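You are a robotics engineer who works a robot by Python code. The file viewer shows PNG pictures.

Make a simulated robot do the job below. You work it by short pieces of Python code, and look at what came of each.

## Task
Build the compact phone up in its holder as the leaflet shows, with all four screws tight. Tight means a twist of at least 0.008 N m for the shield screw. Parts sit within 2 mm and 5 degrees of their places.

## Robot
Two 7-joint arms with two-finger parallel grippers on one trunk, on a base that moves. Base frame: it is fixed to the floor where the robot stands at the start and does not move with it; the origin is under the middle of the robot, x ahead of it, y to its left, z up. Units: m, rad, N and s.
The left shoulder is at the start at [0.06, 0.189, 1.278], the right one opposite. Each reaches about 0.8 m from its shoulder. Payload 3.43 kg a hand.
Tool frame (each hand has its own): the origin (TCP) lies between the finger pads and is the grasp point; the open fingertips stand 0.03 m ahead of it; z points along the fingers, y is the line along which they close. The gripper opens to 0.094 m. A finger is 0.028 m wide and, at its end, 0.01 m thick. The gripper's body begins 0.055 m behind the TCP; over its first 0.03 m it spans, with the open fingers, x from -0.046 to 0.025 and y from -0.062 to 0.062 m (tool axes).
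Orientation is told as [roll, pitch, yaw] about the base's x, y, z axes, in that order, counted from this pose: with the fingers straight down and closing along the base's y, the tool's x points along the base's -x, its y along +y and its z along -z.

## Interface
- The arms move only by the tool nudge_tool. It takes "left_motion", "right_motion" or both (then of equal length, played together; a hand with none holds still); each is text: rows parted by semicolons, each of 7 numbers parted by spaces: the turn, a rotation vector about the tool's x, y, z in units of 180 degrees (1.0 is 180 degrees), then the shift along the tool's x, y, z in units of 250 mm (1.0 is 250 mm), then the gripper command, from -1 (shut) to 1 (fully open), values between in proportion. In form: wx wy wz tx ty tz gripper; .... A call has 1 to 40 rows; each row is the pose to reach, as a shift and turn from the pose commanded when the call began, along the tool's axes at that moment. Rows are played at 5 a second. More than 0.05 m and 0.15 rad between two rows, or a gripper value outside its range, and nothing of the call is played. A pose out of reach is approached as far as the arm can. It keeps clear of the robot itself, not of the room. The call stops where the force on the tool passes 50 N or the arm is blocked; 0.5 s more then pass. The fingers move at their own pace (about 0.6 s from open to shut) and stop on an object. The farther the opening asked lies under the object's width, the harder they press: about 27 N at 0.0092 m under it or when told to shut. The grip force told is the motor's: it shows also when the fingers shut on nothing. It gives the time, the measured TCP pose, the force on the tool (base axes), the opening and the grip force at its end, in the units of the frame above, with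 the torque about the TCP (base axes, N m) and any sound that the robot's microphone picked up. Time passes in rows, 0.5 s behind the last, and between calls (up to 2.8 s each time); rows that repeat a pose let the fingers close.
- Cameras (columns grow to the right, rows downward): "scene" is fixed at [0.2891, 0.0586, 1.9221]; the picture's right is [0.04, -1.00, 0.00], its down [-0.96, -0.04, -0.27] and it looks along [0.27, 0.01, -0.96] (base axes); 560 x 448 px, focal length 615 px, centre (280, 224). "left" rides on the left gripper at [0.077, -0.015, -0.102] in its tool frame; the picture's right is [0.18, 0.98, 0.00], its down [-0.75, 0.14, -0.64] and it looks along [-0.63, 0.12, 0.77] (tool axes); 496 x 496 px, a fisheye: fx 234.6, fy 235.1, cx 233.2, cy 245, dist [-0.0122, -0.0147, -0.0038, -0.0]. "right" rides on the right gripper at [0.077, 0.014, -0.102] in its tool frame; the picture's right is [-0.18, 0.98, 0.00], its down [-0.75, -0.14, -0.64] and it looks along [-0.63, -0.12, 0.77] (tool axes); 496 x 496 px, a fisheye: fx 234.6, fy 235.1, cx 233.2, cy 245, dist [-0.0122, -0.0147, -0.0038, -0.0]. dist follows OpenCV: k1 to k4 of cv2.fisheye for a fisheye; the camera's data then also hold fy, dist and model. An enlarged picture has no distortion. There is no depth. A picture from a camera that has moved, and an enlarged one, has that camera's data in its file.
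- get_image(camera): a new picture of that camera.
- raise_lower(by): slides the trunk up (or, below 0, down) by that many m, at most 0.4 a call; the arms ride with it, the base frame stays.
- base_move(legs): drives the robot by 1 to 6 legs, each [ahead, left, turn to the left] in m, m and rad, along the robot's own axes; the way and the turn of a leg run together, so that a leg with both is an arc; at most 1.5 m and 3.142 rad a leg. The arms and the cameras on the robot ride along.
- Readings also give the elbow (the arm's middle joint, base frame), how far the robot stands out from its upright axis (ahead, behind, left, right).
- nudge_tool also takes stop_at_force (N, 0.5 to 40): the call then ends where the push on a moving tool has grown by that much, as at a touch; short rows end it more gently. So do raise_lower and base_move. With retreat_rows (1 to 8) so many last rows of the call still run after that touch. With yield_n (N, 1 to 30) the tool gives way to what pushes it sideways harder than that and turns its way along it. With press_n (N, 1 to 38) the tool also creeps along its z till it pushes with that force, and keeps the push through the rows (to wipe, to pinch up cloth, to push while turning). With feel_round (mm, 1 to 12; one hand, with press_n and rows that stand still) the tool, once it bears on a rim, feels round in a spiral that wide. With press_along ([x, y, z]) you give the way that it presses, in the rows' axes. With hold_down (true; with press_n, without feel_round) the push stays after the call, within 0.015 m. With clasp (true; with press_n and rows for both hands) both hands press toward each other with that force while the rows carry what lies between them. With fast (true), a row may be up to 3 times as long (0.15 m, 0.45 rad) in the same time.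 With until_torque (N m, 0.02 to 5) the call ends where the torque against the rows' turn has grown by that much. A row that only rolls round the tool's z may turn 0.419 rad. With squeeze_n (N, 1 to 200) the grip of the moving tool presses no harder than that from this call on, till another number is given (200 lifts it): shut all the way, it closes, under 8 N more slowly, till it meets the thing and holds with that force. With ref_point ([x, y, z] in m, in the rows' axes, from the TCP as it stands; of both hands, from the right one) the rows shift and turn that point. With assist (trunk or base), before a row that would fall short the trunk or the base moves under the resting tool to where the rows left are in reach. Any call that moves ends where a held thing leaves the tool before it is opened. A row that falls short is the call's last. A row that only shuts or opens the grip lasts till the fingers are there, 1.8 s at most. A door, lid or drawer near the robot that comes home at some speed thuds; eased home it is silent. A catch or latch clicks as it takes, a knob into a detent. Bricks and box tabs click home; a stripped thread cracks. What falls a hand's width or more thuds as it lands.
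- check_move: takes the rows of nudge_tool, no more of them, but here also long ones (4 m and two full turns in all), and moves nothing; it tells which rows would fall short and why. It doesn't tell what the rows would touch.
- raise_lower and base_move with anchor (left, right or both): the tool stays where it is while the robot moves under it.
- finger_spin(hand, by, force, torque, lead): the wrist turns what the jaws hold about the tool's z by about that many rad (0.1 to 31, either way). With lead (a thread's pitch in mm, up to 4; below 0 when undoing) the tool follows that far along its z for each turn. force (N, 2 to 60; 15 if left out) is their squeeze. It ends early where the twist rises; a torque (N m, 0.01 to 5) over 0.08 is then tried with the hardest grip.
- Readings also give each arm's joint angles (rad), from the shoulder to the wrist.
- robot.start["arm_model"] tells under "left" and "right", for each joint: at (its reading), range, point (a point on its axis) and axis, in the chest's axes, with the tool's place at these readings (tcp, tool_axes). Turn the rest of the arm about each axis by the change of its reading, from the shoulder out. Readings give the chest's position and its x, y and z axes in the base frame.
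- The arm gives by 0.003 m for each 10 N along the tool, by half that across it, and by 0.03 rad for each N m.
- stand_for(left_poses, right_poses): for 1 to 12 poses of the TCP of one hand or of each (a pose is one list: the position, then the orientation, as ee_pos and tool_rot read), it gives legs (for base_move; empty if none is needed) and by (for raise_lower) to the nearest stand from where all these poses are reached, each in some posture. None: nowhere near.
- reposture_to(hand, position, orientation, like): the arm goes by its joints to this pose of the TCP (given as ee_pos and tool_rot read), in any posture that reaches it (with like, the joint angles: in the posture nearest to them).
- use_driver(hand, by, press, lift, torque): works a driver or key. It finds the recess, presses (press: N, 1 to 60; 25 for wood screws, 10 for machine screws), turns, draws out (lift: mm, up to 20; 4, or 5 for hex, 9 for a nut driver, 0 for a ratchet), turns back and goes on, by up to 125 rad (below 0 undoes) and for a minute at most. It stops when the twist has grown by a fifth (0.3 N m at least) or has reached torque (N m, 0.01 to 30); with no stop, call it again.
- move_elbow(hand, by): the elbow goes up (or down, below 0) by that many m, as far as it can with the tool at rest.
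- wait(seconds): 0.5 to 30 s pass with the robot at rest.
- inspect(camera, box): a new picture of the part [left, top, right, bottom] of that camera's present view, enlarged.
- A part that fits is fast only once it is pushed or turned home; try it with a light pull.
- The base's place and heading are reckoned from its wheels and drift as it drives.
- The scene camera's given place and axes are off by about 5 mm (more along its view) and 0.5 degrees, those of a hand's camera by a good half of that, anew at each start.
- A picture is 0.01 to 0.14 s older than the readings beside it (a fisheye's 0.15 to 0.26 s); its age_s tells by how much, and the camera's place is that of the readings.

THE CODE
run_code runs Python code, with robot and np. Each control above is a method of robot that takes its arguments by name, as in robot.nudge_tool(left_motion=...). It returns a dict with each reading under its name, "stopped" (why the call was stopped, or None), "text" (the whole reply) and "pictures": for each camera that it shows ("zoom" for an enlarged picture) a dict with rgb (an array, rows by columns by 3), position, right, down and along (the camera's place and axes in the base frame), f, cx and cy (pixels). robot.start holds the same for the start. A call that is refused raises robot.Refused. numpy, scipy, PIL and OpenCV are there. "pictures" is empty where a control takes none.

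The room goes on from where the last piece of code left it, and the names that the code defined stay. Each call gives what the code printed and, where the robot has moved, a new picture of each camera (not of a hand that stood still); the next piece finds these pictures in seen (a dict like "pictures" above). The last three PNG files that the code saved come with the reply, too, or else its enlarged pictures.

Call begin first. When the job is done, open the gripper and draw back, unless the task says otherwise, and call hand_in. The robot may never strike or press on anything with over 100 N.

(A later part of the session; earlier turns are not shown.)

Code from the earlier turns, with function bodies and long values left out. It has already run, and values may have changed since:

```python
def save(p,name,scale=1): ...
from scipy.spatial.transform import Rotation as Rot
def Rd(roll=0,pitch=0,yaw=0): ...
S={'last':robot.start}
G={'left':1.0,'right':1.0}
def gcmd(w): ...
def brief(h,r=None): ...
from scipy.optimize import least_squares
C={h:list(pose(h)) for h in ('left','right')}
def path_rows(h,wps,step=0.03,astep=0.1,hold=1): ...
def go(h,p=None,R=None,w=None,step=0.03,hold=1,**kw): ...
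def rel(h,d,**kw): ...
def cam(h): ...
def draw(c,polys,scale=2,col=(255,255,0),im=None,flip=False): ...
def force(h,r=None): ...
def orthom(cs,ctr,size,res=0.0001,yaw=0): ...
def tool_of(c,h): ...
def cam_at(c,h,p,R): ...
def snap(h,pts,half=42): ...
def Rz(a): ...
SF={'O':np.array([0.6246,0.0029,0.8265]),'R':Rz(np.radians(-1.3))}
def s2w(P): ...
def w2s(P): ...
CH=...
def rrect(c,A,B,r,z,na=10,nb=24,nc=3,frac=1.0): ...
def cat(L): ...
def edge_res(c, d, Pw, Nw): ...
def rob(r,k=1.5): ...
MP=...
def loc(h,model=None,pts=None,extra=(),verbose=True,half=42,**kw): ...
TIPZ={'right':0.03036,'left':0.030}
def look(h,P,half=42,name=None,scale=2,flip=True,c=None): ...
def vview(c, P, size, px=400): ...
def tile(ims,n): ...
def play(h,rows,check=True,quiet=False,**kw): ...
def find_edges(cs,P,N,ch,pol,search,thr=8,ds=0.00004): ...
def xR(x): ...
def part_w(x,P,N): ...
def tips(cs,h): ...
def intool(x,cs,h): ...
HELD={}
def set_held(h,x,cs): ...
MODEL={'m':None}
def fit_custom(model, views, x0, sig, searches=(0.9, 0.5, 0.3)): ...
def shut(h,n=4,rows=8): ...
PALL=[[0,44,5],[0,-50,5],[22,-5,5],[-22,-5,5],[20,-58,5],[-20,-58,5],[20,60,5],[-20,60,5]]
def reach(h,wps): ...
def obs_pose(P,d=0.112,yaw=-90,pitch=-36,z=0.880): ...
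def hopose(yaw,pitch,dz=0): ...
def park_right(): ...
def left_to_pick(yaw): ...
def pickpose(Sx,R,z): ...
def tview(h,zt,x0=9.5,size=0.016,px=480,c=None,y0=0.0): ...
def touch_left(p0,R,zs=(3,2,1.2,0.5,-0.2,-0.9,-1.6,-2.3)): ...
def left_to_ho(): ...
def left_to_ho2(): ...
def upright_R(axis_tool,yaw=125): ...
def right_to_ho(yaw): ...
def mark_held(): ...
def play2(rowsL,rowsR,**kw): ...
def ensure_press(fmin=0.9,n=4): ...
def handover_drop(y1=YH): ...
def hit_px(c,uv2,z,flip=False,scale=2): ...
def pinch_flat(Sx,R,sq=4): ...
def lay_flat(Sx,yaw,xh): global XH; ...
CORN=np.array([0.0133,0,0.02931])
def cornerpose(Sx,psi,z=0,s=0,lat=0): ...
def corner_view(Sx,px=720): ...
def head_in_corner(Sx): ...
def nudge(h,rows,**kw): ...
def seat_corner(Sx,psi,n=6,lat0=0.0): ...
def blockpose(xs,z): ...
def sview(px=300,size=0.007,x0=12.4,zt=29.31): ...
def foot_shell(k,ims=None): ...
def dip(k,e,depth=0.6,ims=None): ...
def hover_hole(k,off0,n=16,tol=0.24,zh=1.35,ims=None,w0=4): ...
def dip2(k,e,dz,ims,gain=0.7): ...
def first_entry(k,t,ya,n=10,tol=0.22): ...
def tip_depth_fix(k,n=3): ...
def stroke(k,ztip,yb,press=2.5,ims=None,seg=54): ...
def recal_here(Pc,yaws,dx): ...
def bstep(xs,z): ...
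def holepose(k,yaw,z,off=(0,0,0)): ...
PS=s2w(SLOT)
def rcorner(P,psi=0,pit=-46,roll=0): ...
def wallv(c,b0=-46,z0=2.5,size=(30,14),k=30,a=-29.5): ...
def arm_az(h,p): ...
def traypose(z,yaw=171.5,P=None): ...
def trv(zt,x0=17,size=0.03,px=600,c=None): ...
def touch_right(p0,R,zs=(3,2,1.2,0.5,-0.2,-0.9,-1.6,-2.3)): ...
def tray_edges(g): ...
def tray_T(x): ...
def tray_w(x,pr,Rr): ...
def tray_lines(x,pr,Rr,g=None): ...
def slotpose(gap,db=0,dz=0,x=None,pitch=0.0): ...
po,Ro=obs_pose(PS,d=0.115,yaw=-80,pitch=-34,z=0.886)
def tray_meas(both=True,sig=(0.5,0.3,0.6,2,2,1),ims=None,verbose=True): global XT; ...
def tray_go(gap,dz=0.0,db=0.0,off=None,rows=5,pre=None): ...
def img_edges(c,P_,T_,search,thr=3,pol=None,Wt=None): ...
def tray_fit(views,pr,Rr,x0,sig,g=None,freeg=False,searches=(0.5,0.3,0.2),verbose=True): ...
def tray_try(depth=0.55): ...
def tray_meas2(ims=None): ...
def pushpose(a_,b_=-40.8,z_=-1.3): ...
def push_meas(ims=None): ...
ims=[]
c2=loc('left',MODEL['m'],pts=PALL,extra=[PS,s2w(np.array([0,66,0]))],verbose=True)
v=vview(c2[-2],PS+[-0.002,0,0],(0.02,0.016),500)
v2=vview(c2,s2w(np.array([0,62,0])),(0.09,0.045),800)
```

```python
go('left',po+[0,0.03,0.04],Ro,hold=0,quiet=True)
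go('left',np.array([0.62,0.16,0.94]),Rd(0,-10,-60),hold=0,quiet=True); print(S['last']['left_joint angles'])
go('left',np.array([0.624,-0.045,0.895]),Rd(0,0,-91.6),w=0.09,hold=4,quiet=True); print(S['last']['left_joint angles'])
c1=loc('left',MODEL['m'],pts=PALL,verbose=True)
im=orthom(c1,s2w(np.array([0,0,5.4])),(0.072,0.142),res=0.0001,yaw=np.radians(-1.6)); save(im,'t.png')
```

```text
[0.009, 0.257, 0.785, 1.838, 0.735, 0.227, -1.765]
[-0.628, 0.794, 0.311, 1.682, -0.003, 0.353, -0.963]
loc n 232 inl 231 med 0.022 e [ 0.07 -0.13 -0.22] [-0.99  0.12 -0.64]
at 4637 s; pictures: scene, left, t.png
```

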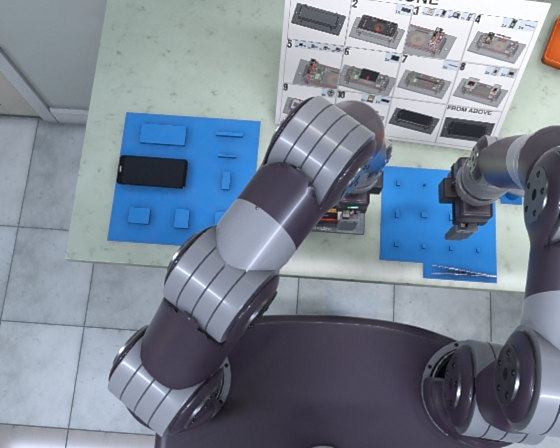

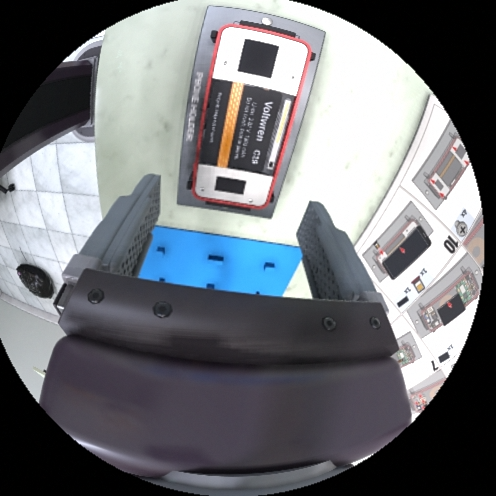

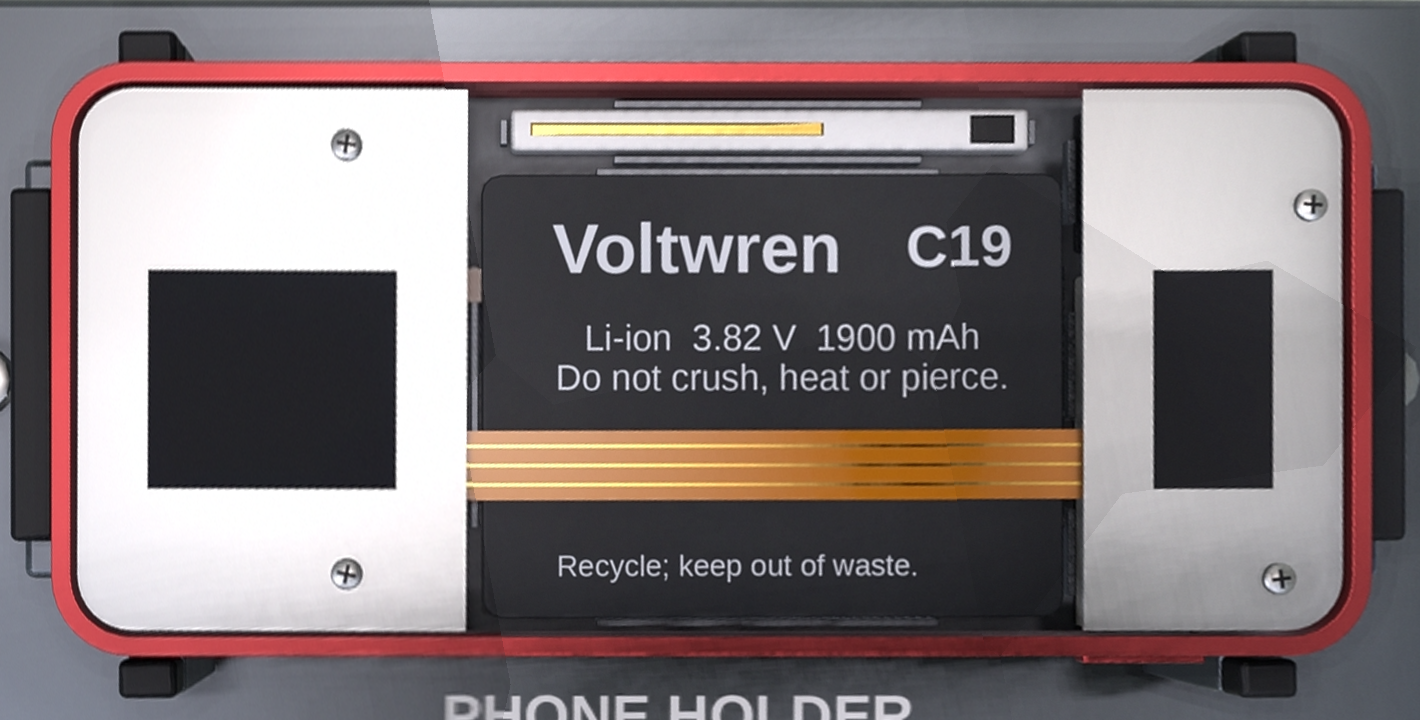

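```python
SF['O']=SF['O']+SF['R'][:,0]*0.0007
PSC=np.array([0.677,0.319,0.8155])
go('left',np.array([0.63,0.1,0.93]),Rd(0,0,-60),hold=0,quiet=True)
pz=np.array([0.66,0.315,0.90]); az=arm_az('left',pz); print(az)
go('left',pz,Rd(0,0,az),hold=0,quiet=True); print(S['last']['left_joint angles'])
go('left',pz,Rd(0,-30,az),hold=0,quiet=True); print(S['last']['left_joint angles'])
Rv=Rd(0,-55,az); pv=np.array([0.672,0.315,0.835])-Rv@CORN
print(reach('left',[(pv+[0,0,0.02],Rv),(pv,Rv)]))
```

```text
19.26526430918002
[0.335, 0.733, 0.342, 1.752, -0.009, 0.316, 0.009]
[0.339, 0.6, 0.609, 1.965, -0.002, -0.56, -0.003]
every row is in reach
at 4644 s; pictures: scene, left
```

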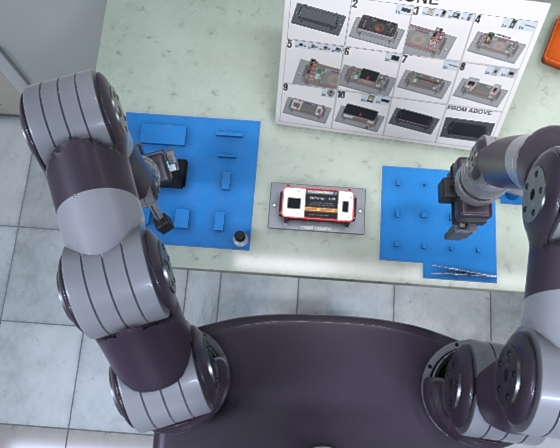

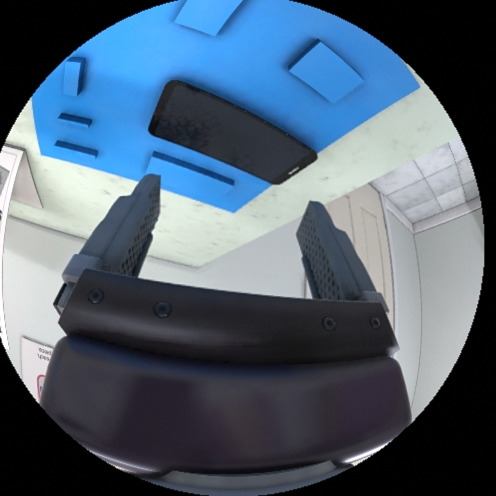

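```python
go('left',pv+[0,0,0.02],Rv,hold=0,quiet=True); go('left',pv,Rv,hold=4,step=0.01,quiet=True); print(force('left'))
Pa=np.array([0.648,0.262,0.814]); Pb=np.array([0.648,0.375,0.814]); Pm_=np.array([0.648,0.319,0.814])
cs_=snap('left',[Pa,Pm_,Pb],half=36); CLOW=cs_
ims=[np.uint8(255*(vview(c_,P_,(0.04,0.02),800)['rgb']/255.)**0.6) for c_,P_ in zip(cs_,(Pa,Pm_,Pb))]
save(np.vstack(ims),'t.png')
```

```text
[0.32 0.04 0.21]
at 4647 s; pictures: scene, left, t.png
```

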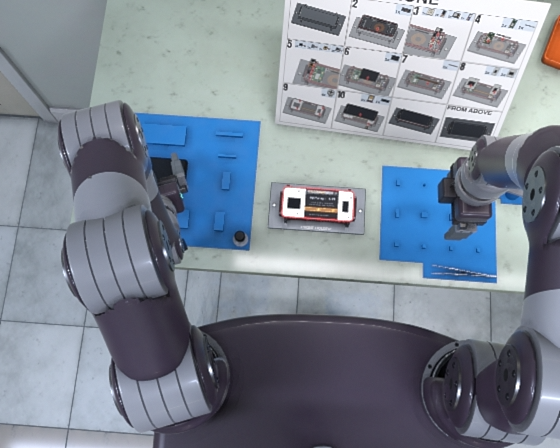

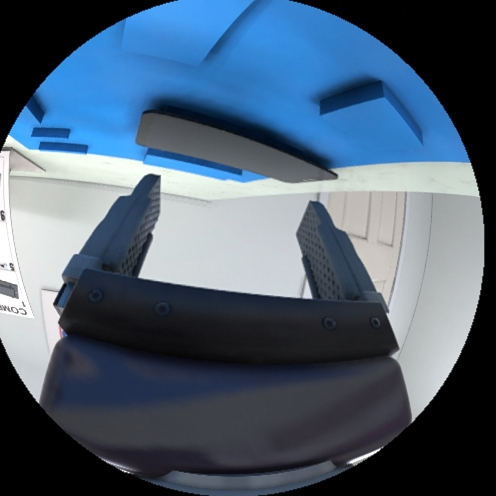

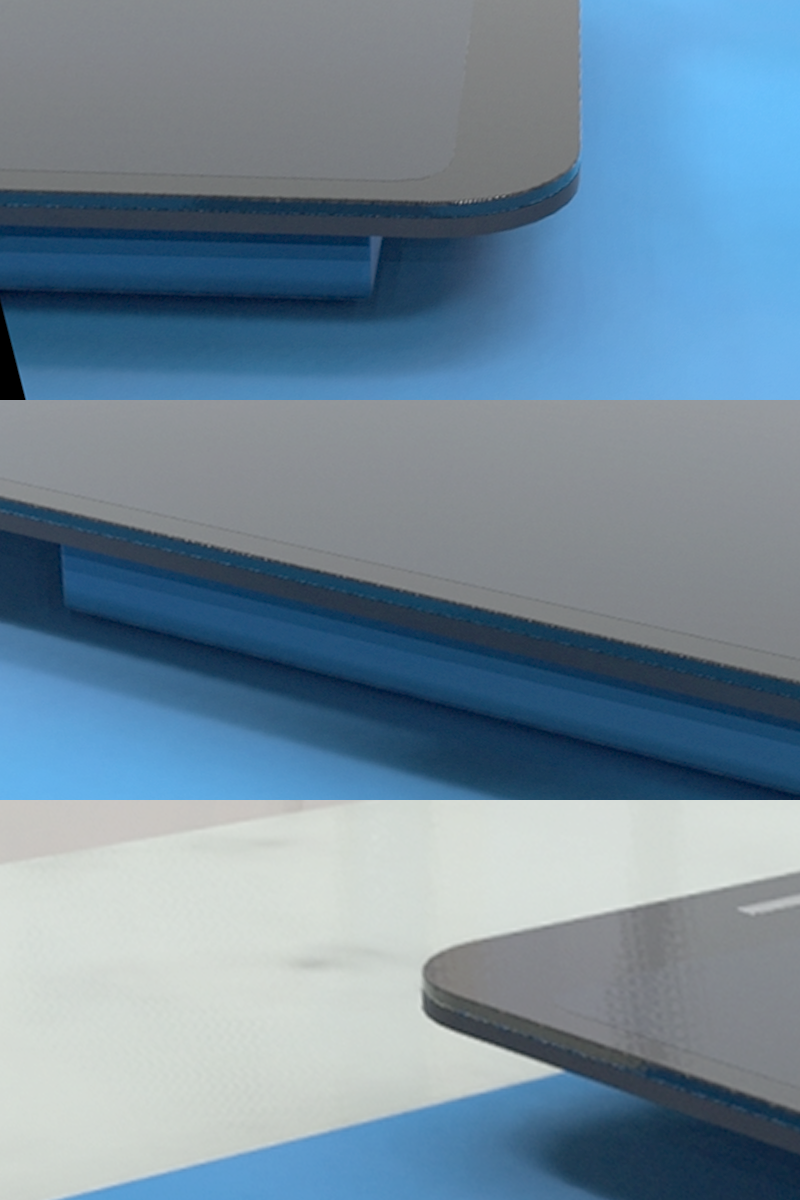

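```python
go('left',pv+[0,0,0.025],Rv,hold=0,quiet=True)
go('left',pz,Rd(0,-30,az),hold=0,quiet=True); go('left',pz,Rd(0,0,az),hold=0,quiet=True); print(S['last']['left_joint angles'])
go('left',np.array([0.677,0.315,0.875]),Rd(0,0,-90),w=0.085,hold=4,quiet=True); print(S['last']['left_joint angles'])
def scr_pts(c0): return [c0+np.array([i*0.017,j*0.046,0]) for i in (1,-1) for j in (1,0,-1)]
cs_=snap('left',scr_pts(np.array([0.677,0.319,0.8135])),half=42); CTOP=cs_
im=orthom(cs_,np.array([0.677,0.319,0.8135]),(0.08,0.15),res=0.000125); save(np.uint8(255*(im/255.)**0.6),'t.png')
```

```text
[0.34, 0.735, 0.372, 1.73, 0.014, 0.304, -0.017]
[0.325, 0.831, 0.379, 1.613, 0.007, 0.325, -1.902]
at 4656 s; pictures: scene, left, t.png
```

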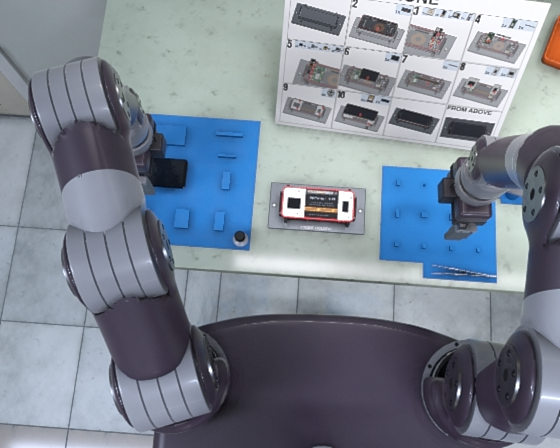

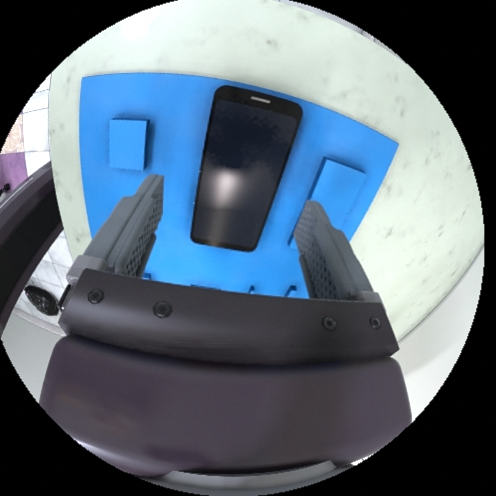

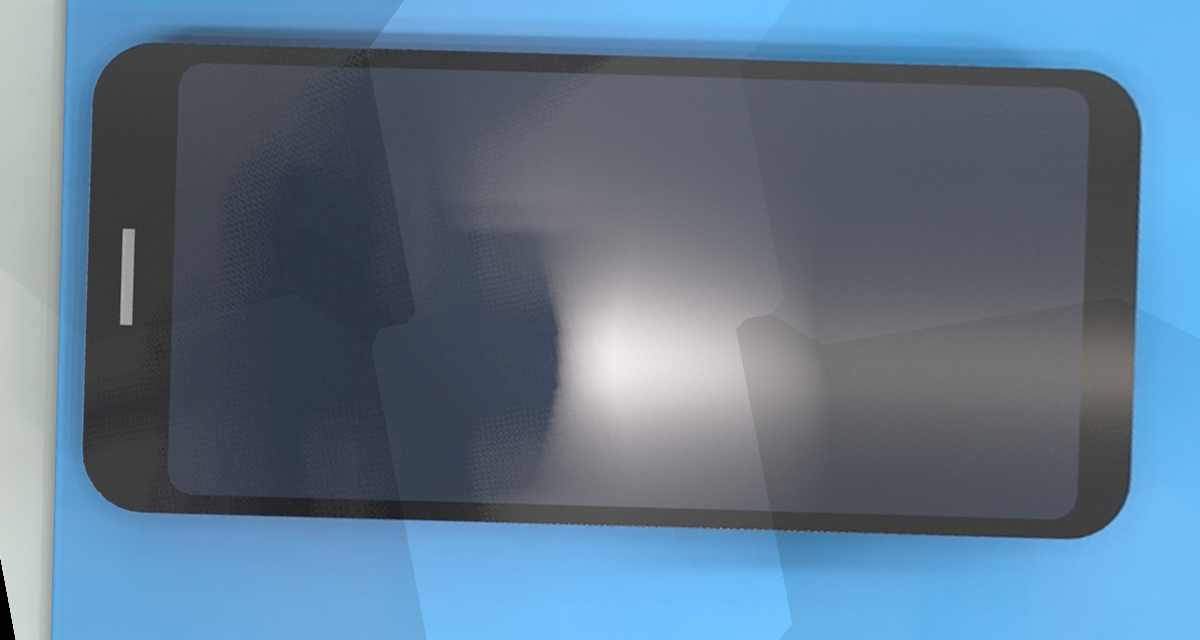

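```python
print(MP[:5])
def scrm(x): return [cat([rrect((0,0),MP[0],MP[1],8.0,0,8,30,3,0.95)+('lum',1,0)])[:4]]
def scr_fit(cs,x0,sig=(2,2,1.5,2,0.5,0.5),searches=(1.2,0.6,0.3)): return fit_custom(scrm,[cs],x0,sig,searches=searches)
def scr_snap(x,h='left'): return snap(h,[s2w(x[:3]+xR(x)@np.array([i*17,j*46,0])) for i in (1,-1) for j in (1,0,-1)],half=42)
xs_=np.r_[w2s(np.array([0.6808,0.3175,0.8135])),0,0,0]
xs_=scr_fit(cs_,xs_); print(s2w(xs_[:3]))
Rg=SF['R']@Rz(np.radians(xs_[3]))@Rd(0,0,-90)
pg=s2w(xs_[:3])-Rg@np.array([0,0,TIPZ['left']])
go('left',pg+[0,0,0.008],Rg,w=0.070,hold=4,step=0.012,quiet=True)
cs_=scr_snap(xs_); xs2=scr_fit(cs_,xs_,sig=(3,3,2,2,0.5,0.5),searches=(1.5,0.8,0.3)); print(intool(xs2,cs_,'left'),tips(cs_,'left'))
```

```text
[29.5163 65.6541  8.0136  1.9263  6.2926]
x [ 46.84 315.24 -13.42  -0.06  -0.21   0.15] inl [(79, 85)] sd [0.01 0.02 0.04 0.01 0.05 0.1 ]
[0.6807 0.3174 0.813 ]
x [ 47.12 315.49 -13.73  -0.11  -0.51  -0.05] inl [(76, 84)] sd [0.01 0.02 0.04 0.01 0.04 0.07]
[0.647  0.535  8.2016] (array([ 46.5968, 314.8227,  -5.5342]), array([ -0.0745,   0.1618, -90.0407]))
at 4657 s; pictures: scene, left, 15609_zoom.png, 15610_zoom.png, 15611_zoom.png
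```

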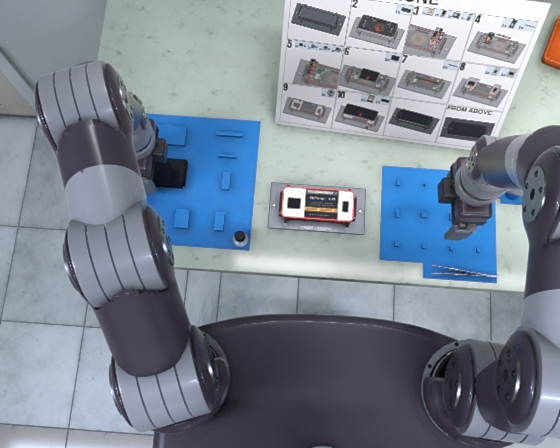

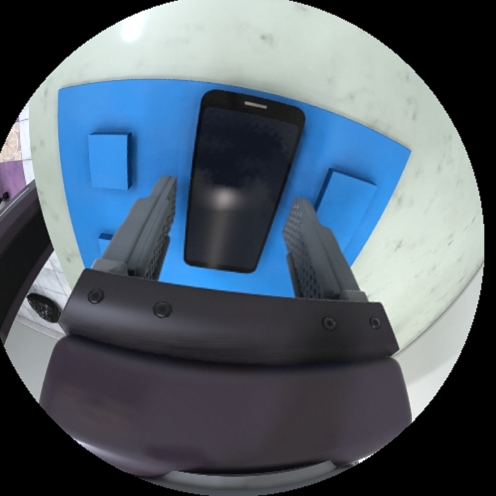

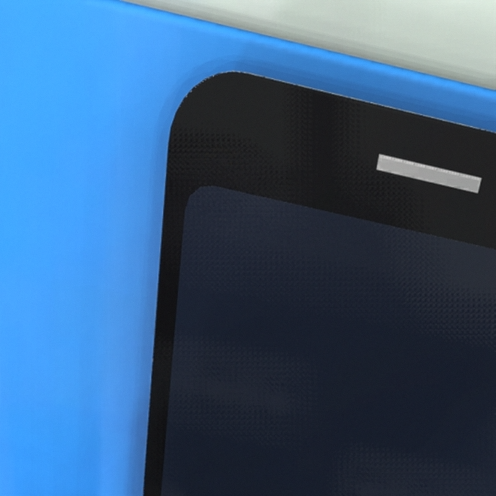

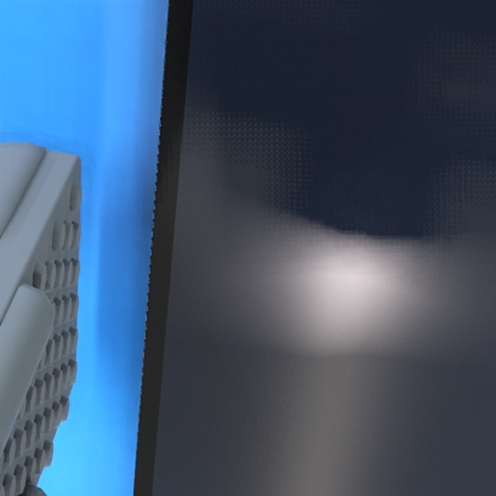

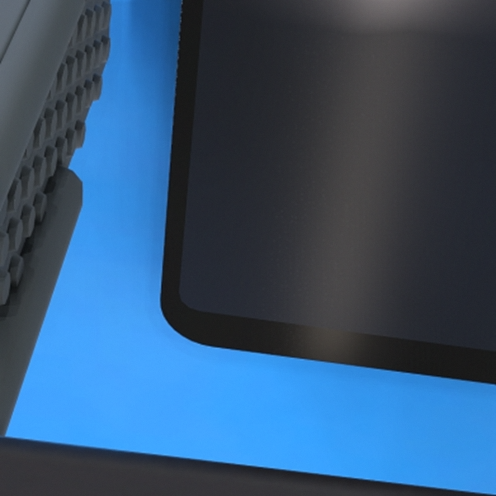

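```python
it=intool(xs2,cs_,'left'); xs_=xs2
for j_ in range(4):
    go('left',C['left'][0]+C['left'][1]@(it+[0,0,2.1])*1e-3,hold=4,step=0.003,quiet=True)
    cs_=scr_snap(xs_); xs_=scr_fit(cs_,xs_,sig=(3,3,2,2,0.5,0.5),searches=(1.0,0.6,0.3)); it=intool(xs_,cs_,'left'); print(it.round(2),force('left'))
    if abs(it[1])<0.35 and abs(it[2]+2.1)<0.35: break
save(np.zeros((8,8,3),np.uint8),'t.png')
```

```text
x [ 46.88 314.93 -13.54  -0.1   -0.42   0.2 ] inl [(66, 85)] sd [0.01 0.02 0.03 0.01 0.03 0.07]
[-0.51 -0.44 -2.08] [0.05 0.09 0.14]
x [ 46.58 315.18 -13.02  -0.14  -0.42   0.25] inl [(72, 86)] sd [0.01 0.02 0.03 0.01 0.03 0.07]
[ 0.23 -0.38 -2.  ] [ 0.09 -0.17  0.11]
x [ 46.44 315.29 -12.99  -0.13  -0.39   0.25] inl [(69, 84)] sd [0.01 0.02 0.03 0.01 0.03 0.07]
[ 0.23 -0.37 -2.03] [ 0.01  0.12 -0.01]
x [ 46.39 315.25 -12.49  -0.21   0.51   0.07] inl [(62, 74)] sd [0.01 0.02 0.04 0.01 0.03 0.07]
[ 0.15  0.87 -4.15] [-0.06  0.   -0.16]
at 4662 s; pictures: scene, left, t.png
```

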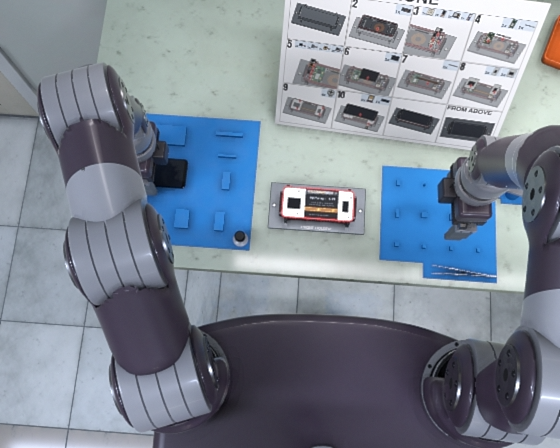

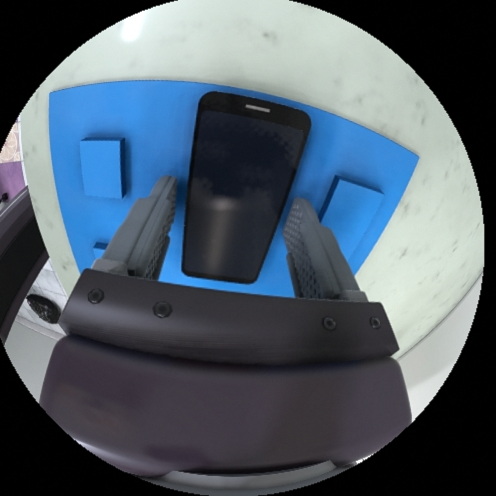

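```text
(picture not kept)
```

```python
xs0=np.array([46.7,315.2,-13.3,-0.1,-0.4,0.2])
cs_=scr_snap(xs0); xs_=scr_fit(cs_,xs0,sig=(3,3,2,2,0.3,0.3),searches=(2.0,1.2,0.6,0.3)); it=intool(xs_,cs_,'left'); print(it.round(2))
def scr_outline(x,z=0):
    P_=[]
    for k_,(sa,sb) in enumerate(((1,1),(-1,1),(-1,-1),(1,-1))):
        for t in np.linspace(0,np.pi/2,8)+k_*np.pi/2: P_.append([sa*(MP[0]-8)+8*np.cos(t),sb*(MP[1]-8)+8*np.sin(t),z])
    P_.append(P_[0]); return s2w(np.array(P_)@xR(x).T+x[:3])
def scr_show(cs,x,name='t.png'):
    ims=[]
    for i,j in ((1,1),(1,-1),(-1,1),(-1,-1)):
        v=vview(cs,s2w(x[:3]+xR(x)@np.array([i*24,j*60,0])),(0.024,0.02),400); v['rgb']=np.uint8(255*(v['rgb']/255.)**0.7); ims.append(np.array(draw(v,[scr_outline(x)],1,(255,255,0))))
    save(tile(ims,2),name)
scr_show(cs_,xs_)
```

```text
x [ 46.39 315.24 -12.52  -0.21   0.51   0.08] inl [(61, 71)] sd [0.01 0.02 0.04 0.01 0.03 0.07]
[ 0.14  0.87 -4.12]
at 4662 s; pictures: t.png
```

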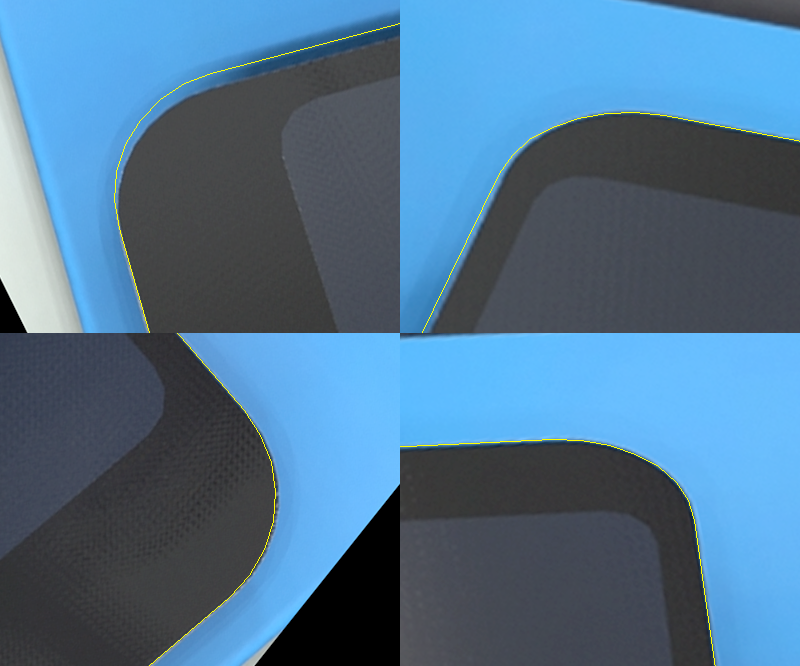

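```python
CH['scr']=np.array([-1.6,0,1.0])
def scrm(x): return [cat([rrect((0,0),MP[0],MP[1],8.0,0,8,30,3,0.95)+('scr',1,0)])[:4]]
for j_ in range(4):
    cs_=scr_snap(xs0); xs_=scr_fit(cs_,xs0,sig=(3,3,2,2,0.3,0.3),searches=(2.0,1.2,0.6,0.3)); it=intool(xs_,cs_,'left'); print(it.round(2),force('left'))
    if abs(it[1])<0.5 and abs(it[2]+2.0)<0.4: break
    p1_=C['left'][0]+C['left'][1]@(it+[0,0,2.0])*1e-3*0.8
    play('left',[(p1_+[0,0,0.0012],C['left'][1],G['left'])]*2+[(p1_,C['left'][1],G['left'])]*5,quiet=True,check=False)
scr_show(cs_,xs_)
```

```text
x [ 46.2  315.3  -13.44  -0.12  -0.24  -0.11] inl [(74, 74)] sd [0.01 0.02 0.03 0.01 0.04 0.1 ]
[ 0.2   0.68 -3.19] [-0.06  0.   -0.16]
x [ 46.45 315.63 -13.02  -0.15  -0.17   0.17] inl [(75, 77)] sd [0.01 0.02 0.04 0.01 0.03 0.1 ]
[-0.49 -0.06 -1.63] [-0.23 -0.21 -0.05]
at 4664 s; pictures: scene, t.png
```

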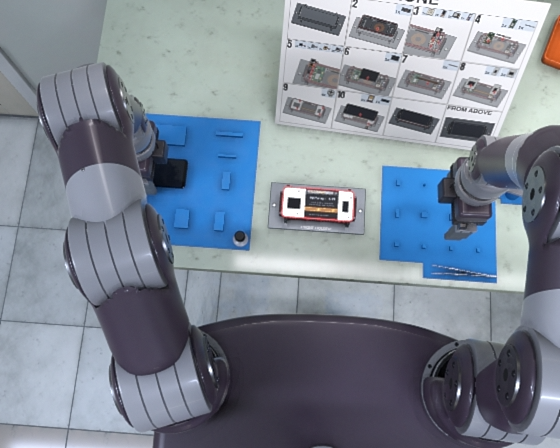

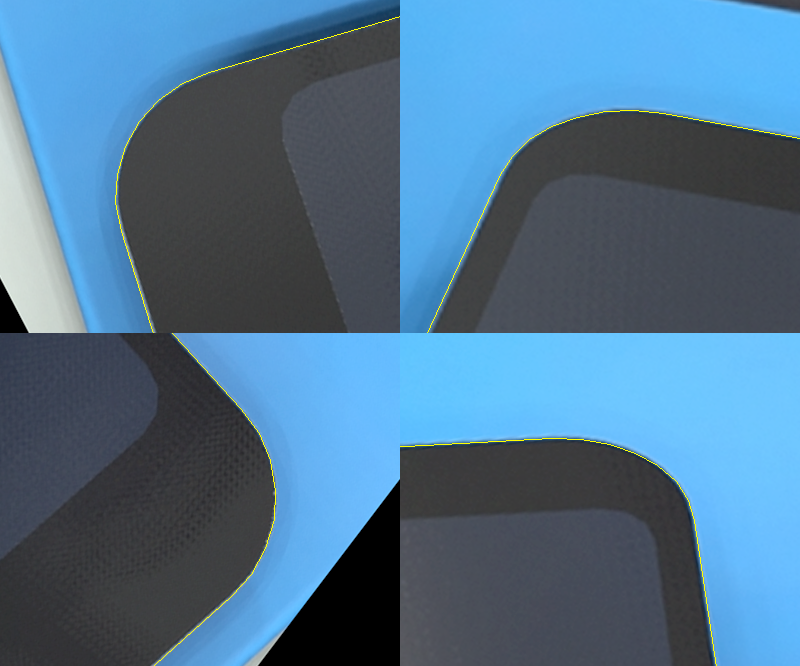

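```python
play('left',[(C['left'][0],C['left'][1],gcmd(0.0625))]*4,check=False,quiet=True)
shut('left',5,rows=9); shut('left',10,rows=4)
rel('left',[0,0,0.004],step=0.001,hold=4,quiet=True); brief('left'); print(force('left'))
x0_=xs0.copy(); x0_[2]+=4
cs_=scr_snap(x0_); xs_=scr_fit(cs_,x0_,sig=(3,3,2,2,2,2),searches=(2.0,1.2,0.6,0.3)); it=intool(xs_,cs_,'left'); print(it.round(2))
scr_show(cs_,xs_)
```

```text
left at [0.6806 0.3182 0.8407] [  0.    0.  -91.7] err [0.2 0.3 1.2] [ 0.2  0.3 -0. ] F [-0.01, -0.03, 0.0] w 0.0589 gf 5.7
left at [0.6806 0.3182 0.8407] [  0.    0.  -91.7] err [ 0.8 -0.4 -0.3] [ 0.   0.1 -0.1] F [0.02, 0.09, -0.03] w 0.0588 gf 7.9
left t=4671.2 p [0.6807 0.3183 0.8446] rpy [ -0.29  -0.06 -91.73] F [0.8, 0.2, -0.1] w 0.0588 gf 8.3 stopped None
[-0.07 -0.06 -0.35]
x [ 46.7  315.35  -9.22  -0.07  -0.2    0.54] inl [(60, 68)] sd [0.02 0.02 0.03 0.02 0.04 0.09]
[-0.67  0.08 -1.66]
at 4671 s; pictures: scene, left, t.png
```

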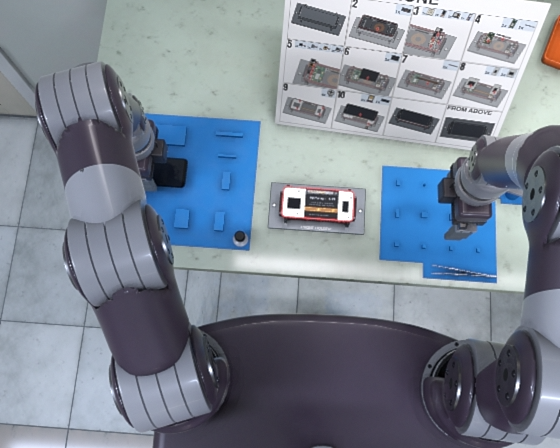

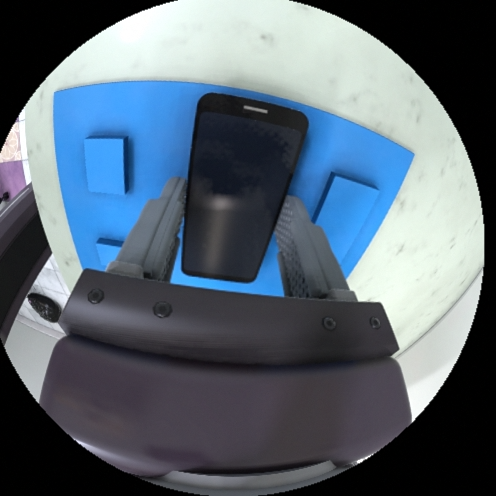

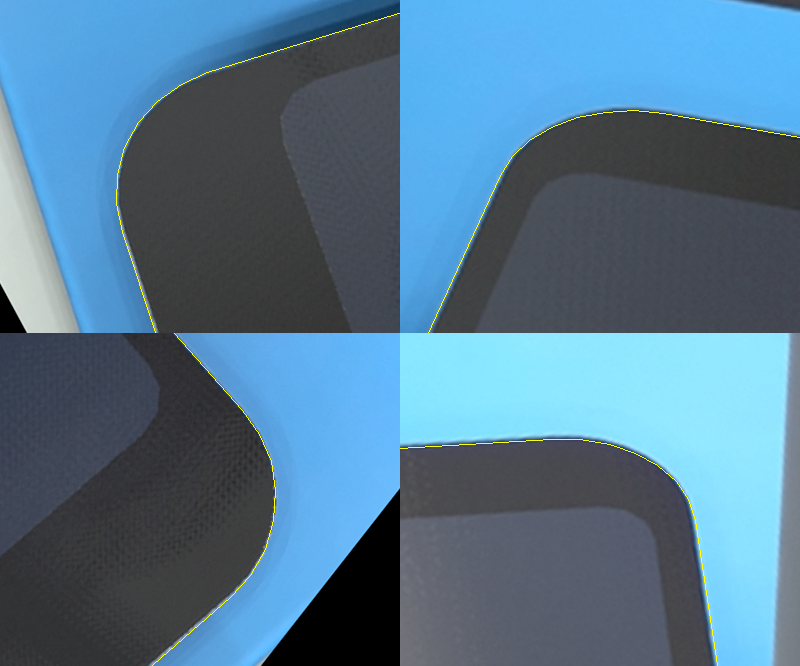

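```python
set_held('left',xs_,cs_); print(HELD['left'][0]*1e3,np.degrees(Rot.from_matrix(HELD['left'][1]).as_rotvec()))
rel('left',[0,0,0.055],step=0.008,hold=1,quiet=True)
Pe=s2w(np.array([0,-65,6.0]))
yo=72; Ro2=Rd(0,-34,yo); u_=np.array([-np.cos(np.radians(yo)),-np.sin(np.radians(yo))]); po2=np.r_[Pe[:2]+0.045*u_-0.014*Ro2[:2,1],0.888]
print(po2,reach('right',[(po2+[0,-0.03,0.04],Rd(0,-20,yo)),(po2,Ro2)]))
go('right',po2+[0,-0.03,0.04],Rd(0,-20,yo),w=0.092,hold=0,quiet=True); go('right',po2,Ro2,hold=4,step=0.012,quiet=True); print(S['last']['right_joint angles'])
CR=loc('right',MODEL['m'],pts=PALL,verbose=True); print(w2s(CR[0]['position']))
save(vview(CR,s2w(np.array([0,-30,6.0])),(0.09,0.06),800)['rgb'],'t.png')
```

```text
[-0.6716  0.0813 27.6528] [-127.2175 -127.2133   -0.5931]
[ 0.6227 -0.1085  0.888 ] every row is in reach
[0.098, 0.063, 1.606, 1.154, 1.316, 0.597, -2.583]
loc n 169 inl 168 med 0.022 e [-0.05 -0.14  0.12] [ 0.33 -0.56  0.9 ]
[ -52.1446 -225.5531  103.9736]
at 4677 s; pictures: scene, right, left, t.png
```

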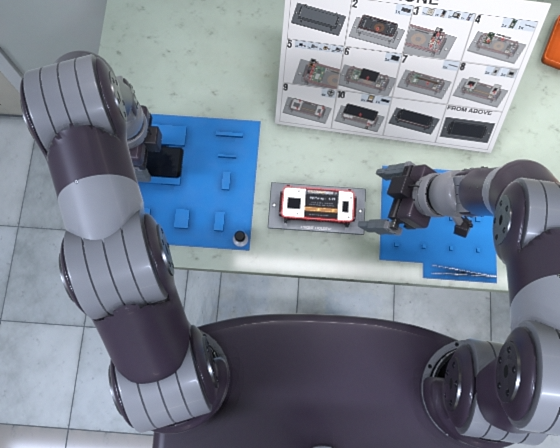

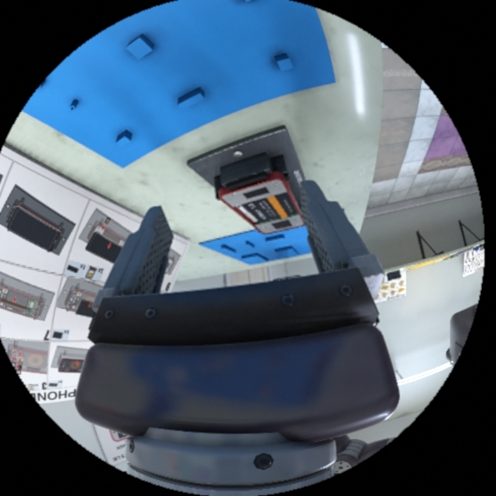

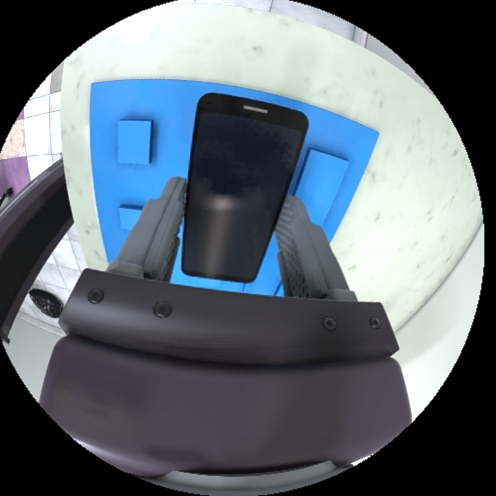

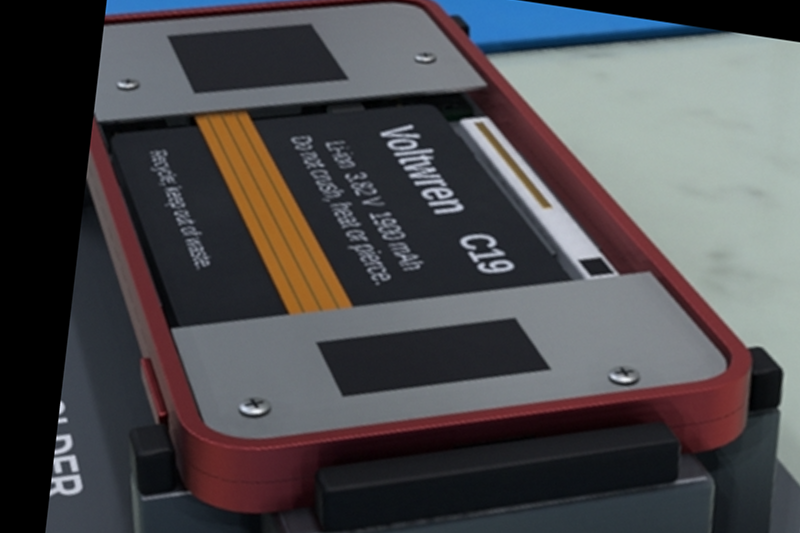

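```python
def scr_pose(x):
    q,Rq=HELD['left']; R=SF['R']@xR(x)@Rq.T; return s2w(np.array(x[:3],float))-R@q,R
ZS=6.3+1.75
go('left',*scr_pose(np.array([10,120,42,0,0,0.])),step=0.015,hold=0,quiet=True)
go('left',*scr_pose(np.array([0,25,ZS+20,0,0,0.])),step=0.012,hold=0,quiet=True)
go('left',*scr_pose(np.array([0,0,ZS+12,0,0,0.])),step=0.006,hold=4,quiet=True); brief('left'); print(S['last']['left_joint angles'])
def rsnap():
    p,R=tool_of(CR[0],'right'); c=cam_at(cam('right'),'right',p,R)
    return [cam_at(look('right',s2w(np.array(q,float)),30,c=c),'right',p,R) for q in ((-18,-55,8),(18,-55,8),(0,30,12))]
cr=rsnap(); x_=np.array([0,0,ZS+12,0,0,0.])
ims=[]
for c_,q in zip(cr,((-20,-58,12),(20,-58,12),(0,40,16))):
    v=vview(c_,s2w(np.array(q,float)),(0.04,0.03) if q[0] else (0.075,0.056),520); v['rgb']=np.uint8(255*(v['rgb']/255.)**0.6)
    ims.append(np.array(draw(v,[scr_outline(x_),scr_outline(np.array([0,0,6.3,0,0,0.]))],1,(255,255,0))))
save(tile(ims,2),'t.png')
```

```text
left t=4685.3 p [0.6266 0.0028 0.8743] rpy [  0.29   0.23 -91.56] F [-0.2, -0.2, 0.0] w 0.0588 gf 7.5 stopped None
[-0.522, 0.761, 0.459, 1.67, -0.016, 0.248, -1.059]
Traceback (most recent call last):
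  File "code498", line 15, in <module>
    save(tile(ims,2),'t.png')
         ~~~~^^^^^^^
  File "code40", line 30, in tile
    return np.vstack([np.hstack(ims[i:i+n]) for i in range(0,len(ims),n)])
                      ~~~~~~~~~^^^^^^^^^^^^
ValueError: all the input array dimensions except for the concatenation axis must match exactly, but along dimension 0, the array at index 0 has size 388 and the array at index 1 has size 390
at 4685 s; pictures: scene, left, 15710_zoom.png, 15711_zoom.png, 15712_zoom.png
```

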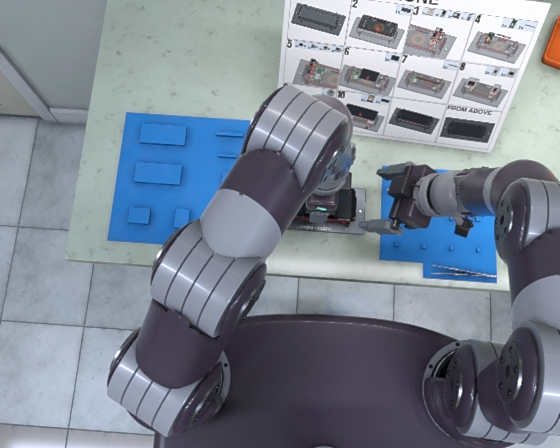

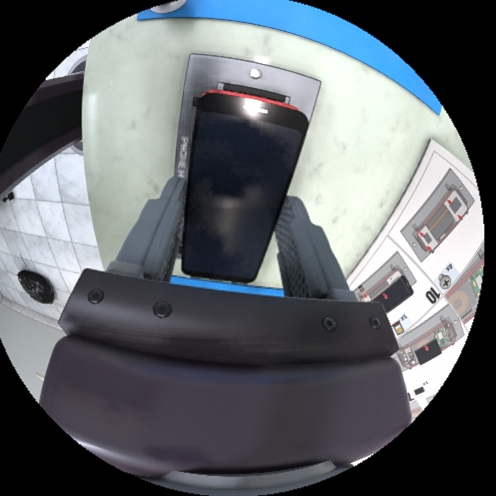

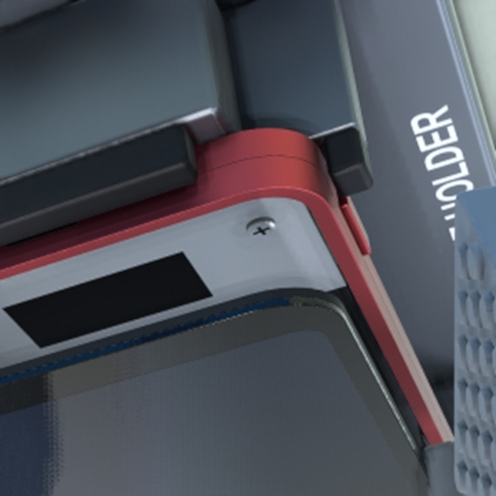

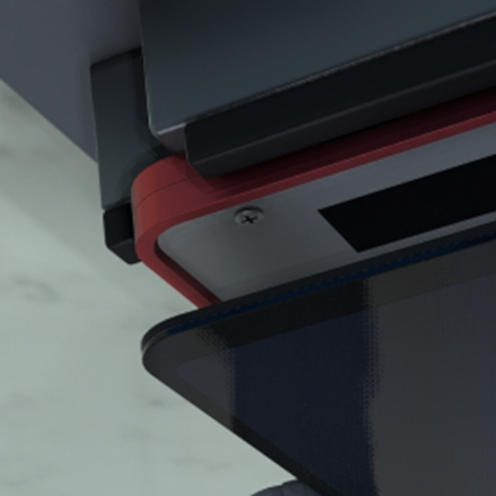

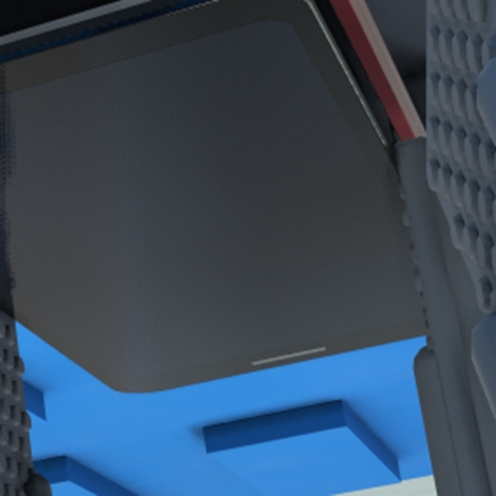

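```python
THK=1.75
def _edge(p0,p1,n,k): return np.linspace(p0,p1,k),np.tile(np.array(n,float),(k,1))
def _arc(sa,sb,z,t0,t1,k):
    t=np.radians(np.linspace(t0,t1,k)); n=np.c_[np.cos(t),np.sin(t),0*t]; return np.array([sa*(MP[0]-8),sb*(MP[1]-8),z])+8*n,n
_L=[_edge((MP[0],-56,0),(MP[0],-25,0),(1,0,0),12),_edge((MP[0],30,0),(MP[0],56,0),(1,0,0),10),_arc(1,1,0,10,80,5),_edge((-15,MP[1],0),(20,MP[1],0),(0,1,0),10),_edge((-20,-MP[1],-THK),(20,-MP[1],-THK),(0,-1,0),14),_arc(-1,-1,-THK,200,260,5),_arc(1,-1,-THK,280,335,5)]
SP_=np.vstack([l[0] for l in _L]); SN_=np.vstack([l[1] for l in _L])
_L=[_edge((-19,MP[1],6.3),(19,MP[1],6.3),(0,1,0),16),_arc(1,1,6.3,55,85,3),_arc(-1,1,6.3,95,125,3)]
HP_=np.vstack([l[0] for l in _L]); HN_=np.vstack([l[1] for l in _L])
def left_cam_for(x,cs):
    p,R=scr_pose(x); return [cam_at(c,'left',p,R) for c in cs]
def scr_meas(x0,sig=(1.5,1.5,1.0,0.5,0.25,0.25),searches=(2.0,1.0,0.5,0.3),show=True,useleft=True):
    cr=rsnap(); p,R=scr_pose(x0); c=cam_at(cam('left'),'left',p,R); cl=[look('left',s2w(np.array([a_,65,6.0])),30,c=c) for a_ in (-14,14)]
    x=np.array(x0,float); Hw=s2w(HP_); Hn=HN_@SF['R'].T
    def mk(Pw,Nw,c):
        T_=np.cross(Nw,[0,0,1.]); M_=img_edges(c,Pw,T_,0); return M_*np.sign((M_*Nw).sum(1))[:,None]
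    for se in searches:
        Pw,Nw=part_w(x,SP_,SN_); d1,ok1,_=find_edges(cr,Pw,mk(Pw,Nw,cr[0]),['R' if z_<0 else 'lum' for z_ in SP_[:,2]],[1]*len(Pw),se*1e-3,3)
        cl_=left_cam_for(x,cl); d2,ok2,_=find_edges(cl_,Hw,Hn,['red']*len(Hw),[-1]*len(Hw),se*1e-3,5); ok2&=useleft
        def res(x):
            Pw,Nw=part_w(x,SP_,SN_); return [edge_res(cr[0],d1[ok1],Pw[ok1],Nw[ok1]),edge_res(left_cam_for(x,cl[:1])[0],d2[ok2],Hw[ok2]-[0,0,0.0],Hn[ok2])]
        s=least_squares(lambda x:np.r_[rob(np.concatenate(res(x))/(max(se/6,0.08)*1e-3)),(x-x0)/np.array(sig)],x); x=s.x
    print('scr',x.round(2),'inl',[(int((abs(r)<1.2e-4).sum()),len(r)) for r in res(x)],'sd',np.sqrt(np.diag(np.linalg.inv(s.jac.T@s.jac))).round(2))
    if show:
        ims=[]; zc_=(x[2]+6)/2
        for c_,q,sz in zip(cr+[left_cam_for(x,cl)[0],left_cam_for(x,cl)[1]],((-22,-60,zc_),(22,-60,zc_),(15,55,x[2]),(-20,62,6),(20,62,6)),(0.028,0.028,0.04,0.028,0.028)):
            v=vview(c_,s2w(np.array(q,float)),(sz,sz*0.8),450); v['rgb']=np.uint8(255*(v['rgb']/255.)**0.6)
            v['rgb']=np.array(draw(v,[scr_outline(np.array([0,0,6.3,0,0,0.]))],1,(0,255,0)))
            ims.append(np.array(draw(v,[scr_outline(x)],1,(255,255,0)))[:358])
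        save(tile(ims,3),'t.png')
    return x
xm=scr_meas(np.array([0,0,ZS+12,0,0,0.]))
```

```text
scr [-0.12 -0.97 20.5  -0.18 -0.14  0.09] inl [(59, 59), (20, 22)] sd [0.03 0.02 0.02 0.03 0.01 0.05]
at 4685 s; pictures: t.png
```

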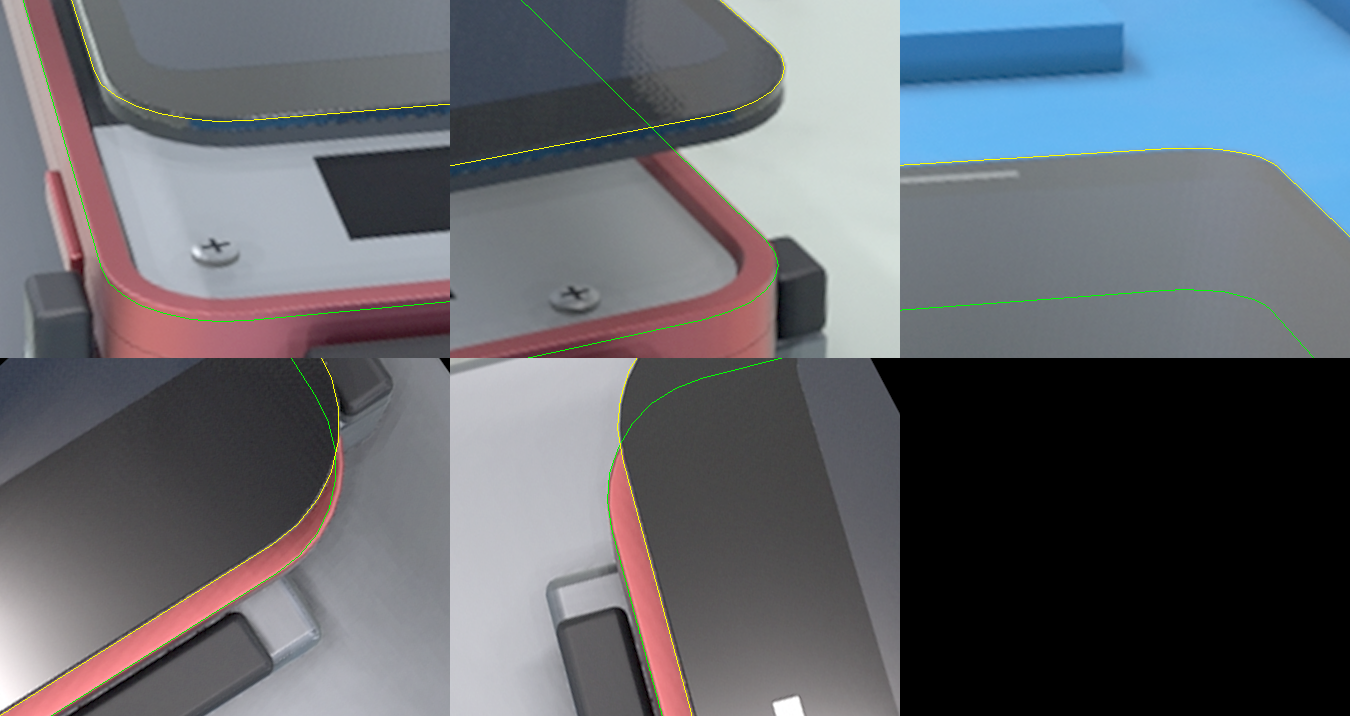

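```python
HP_[:,2]=2.5
xc_=np.array([0,0,ZS+12,0,0,0.]); xm=scr_meas(xm,show=False,searches=(0.6,0.3)); SO=[xc_-xm]
def scr_go(z,pre=0.0):
    off=np.mean(SO[-8:],0); xc=np.array([0,0,ZS+z,0,0,0.])+off; p,R=scr_pose(xc)
    rows=path_rows('left',[(p+[0,0,pre*1e-3],R,-1.0)],step=0.002,hold=1 if pre else 0)+[(p,R,-1.0)]*5
    r=play('left',rows,quiet=True,check=False); return xc,r
for z_ in (7,4,2.5,1.8):
    xc_,r=scr_go(z_); xm=scr_meas(np.array([0,0,ZS+z_,0,0,0.]),sig=(0.7,0.7,0.7,0.3,0.15,0.15),searches=(1.0,0.5,0.3),show=(z_<2)); SO.append(xc_-xm); print('  F',force('left'))
print(np.array(SO).round(2))
```

```text
scr [-0.07 -0.85 20.46 -0.16 -0.13  0.12] inl [(59, 60), (18, 19)] sd [0.03 0.02 0.02 0.03 0.01 0.05]
scr [-0.58  0.86 15.18 -0.04 -0.01  0.19] inl [(43, 44), (15, 15)] sd [0.03 0.02 0.03 0.03 0.02 0.06]
  F [-0.05  0.03 -0.29]
scr [-0.53  0.29 12.56 -0.16 -0.09 -0.21] inl [(52, 54), (16, 19)] sd [0.03 0.02 0.02 0.03 0.02 0.05]
  F [-0.01  0.   -0.39]
scr [-0.04  0.11 10.14 -0.16 -0.11 -0.17] inl [(49, 52), (14, 15)] sd [0.04 0.02 0.02 0.03 0.02 0.06]
  F [-0.05  0.14 -0.26]
scr [ 0.56  0.05  9.45  0.3   0.49 -0.06] inl [(43, 49), (14, 15)] sd [0.04 0.03 0.03 0.03 0.02 0.07]
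  F [-0.06  0.52 -0.29]
[[ 0.07  0.85 -0.41  0.16  0.13 -0.12]
 [ 0.65 -0.02 -0.54  0.2   0.13 -0.31]
 [ 0.88  0.13 -0.99  0.34  0.22 -0.01]
 [ 0.57  0.21 -0.23  0.39  0.27  0.03]
 [-0.02  0.24 -0.14 -0.03 -0.3  -0.04]]
at 4691 s; pictures: scene, left, t.png
```

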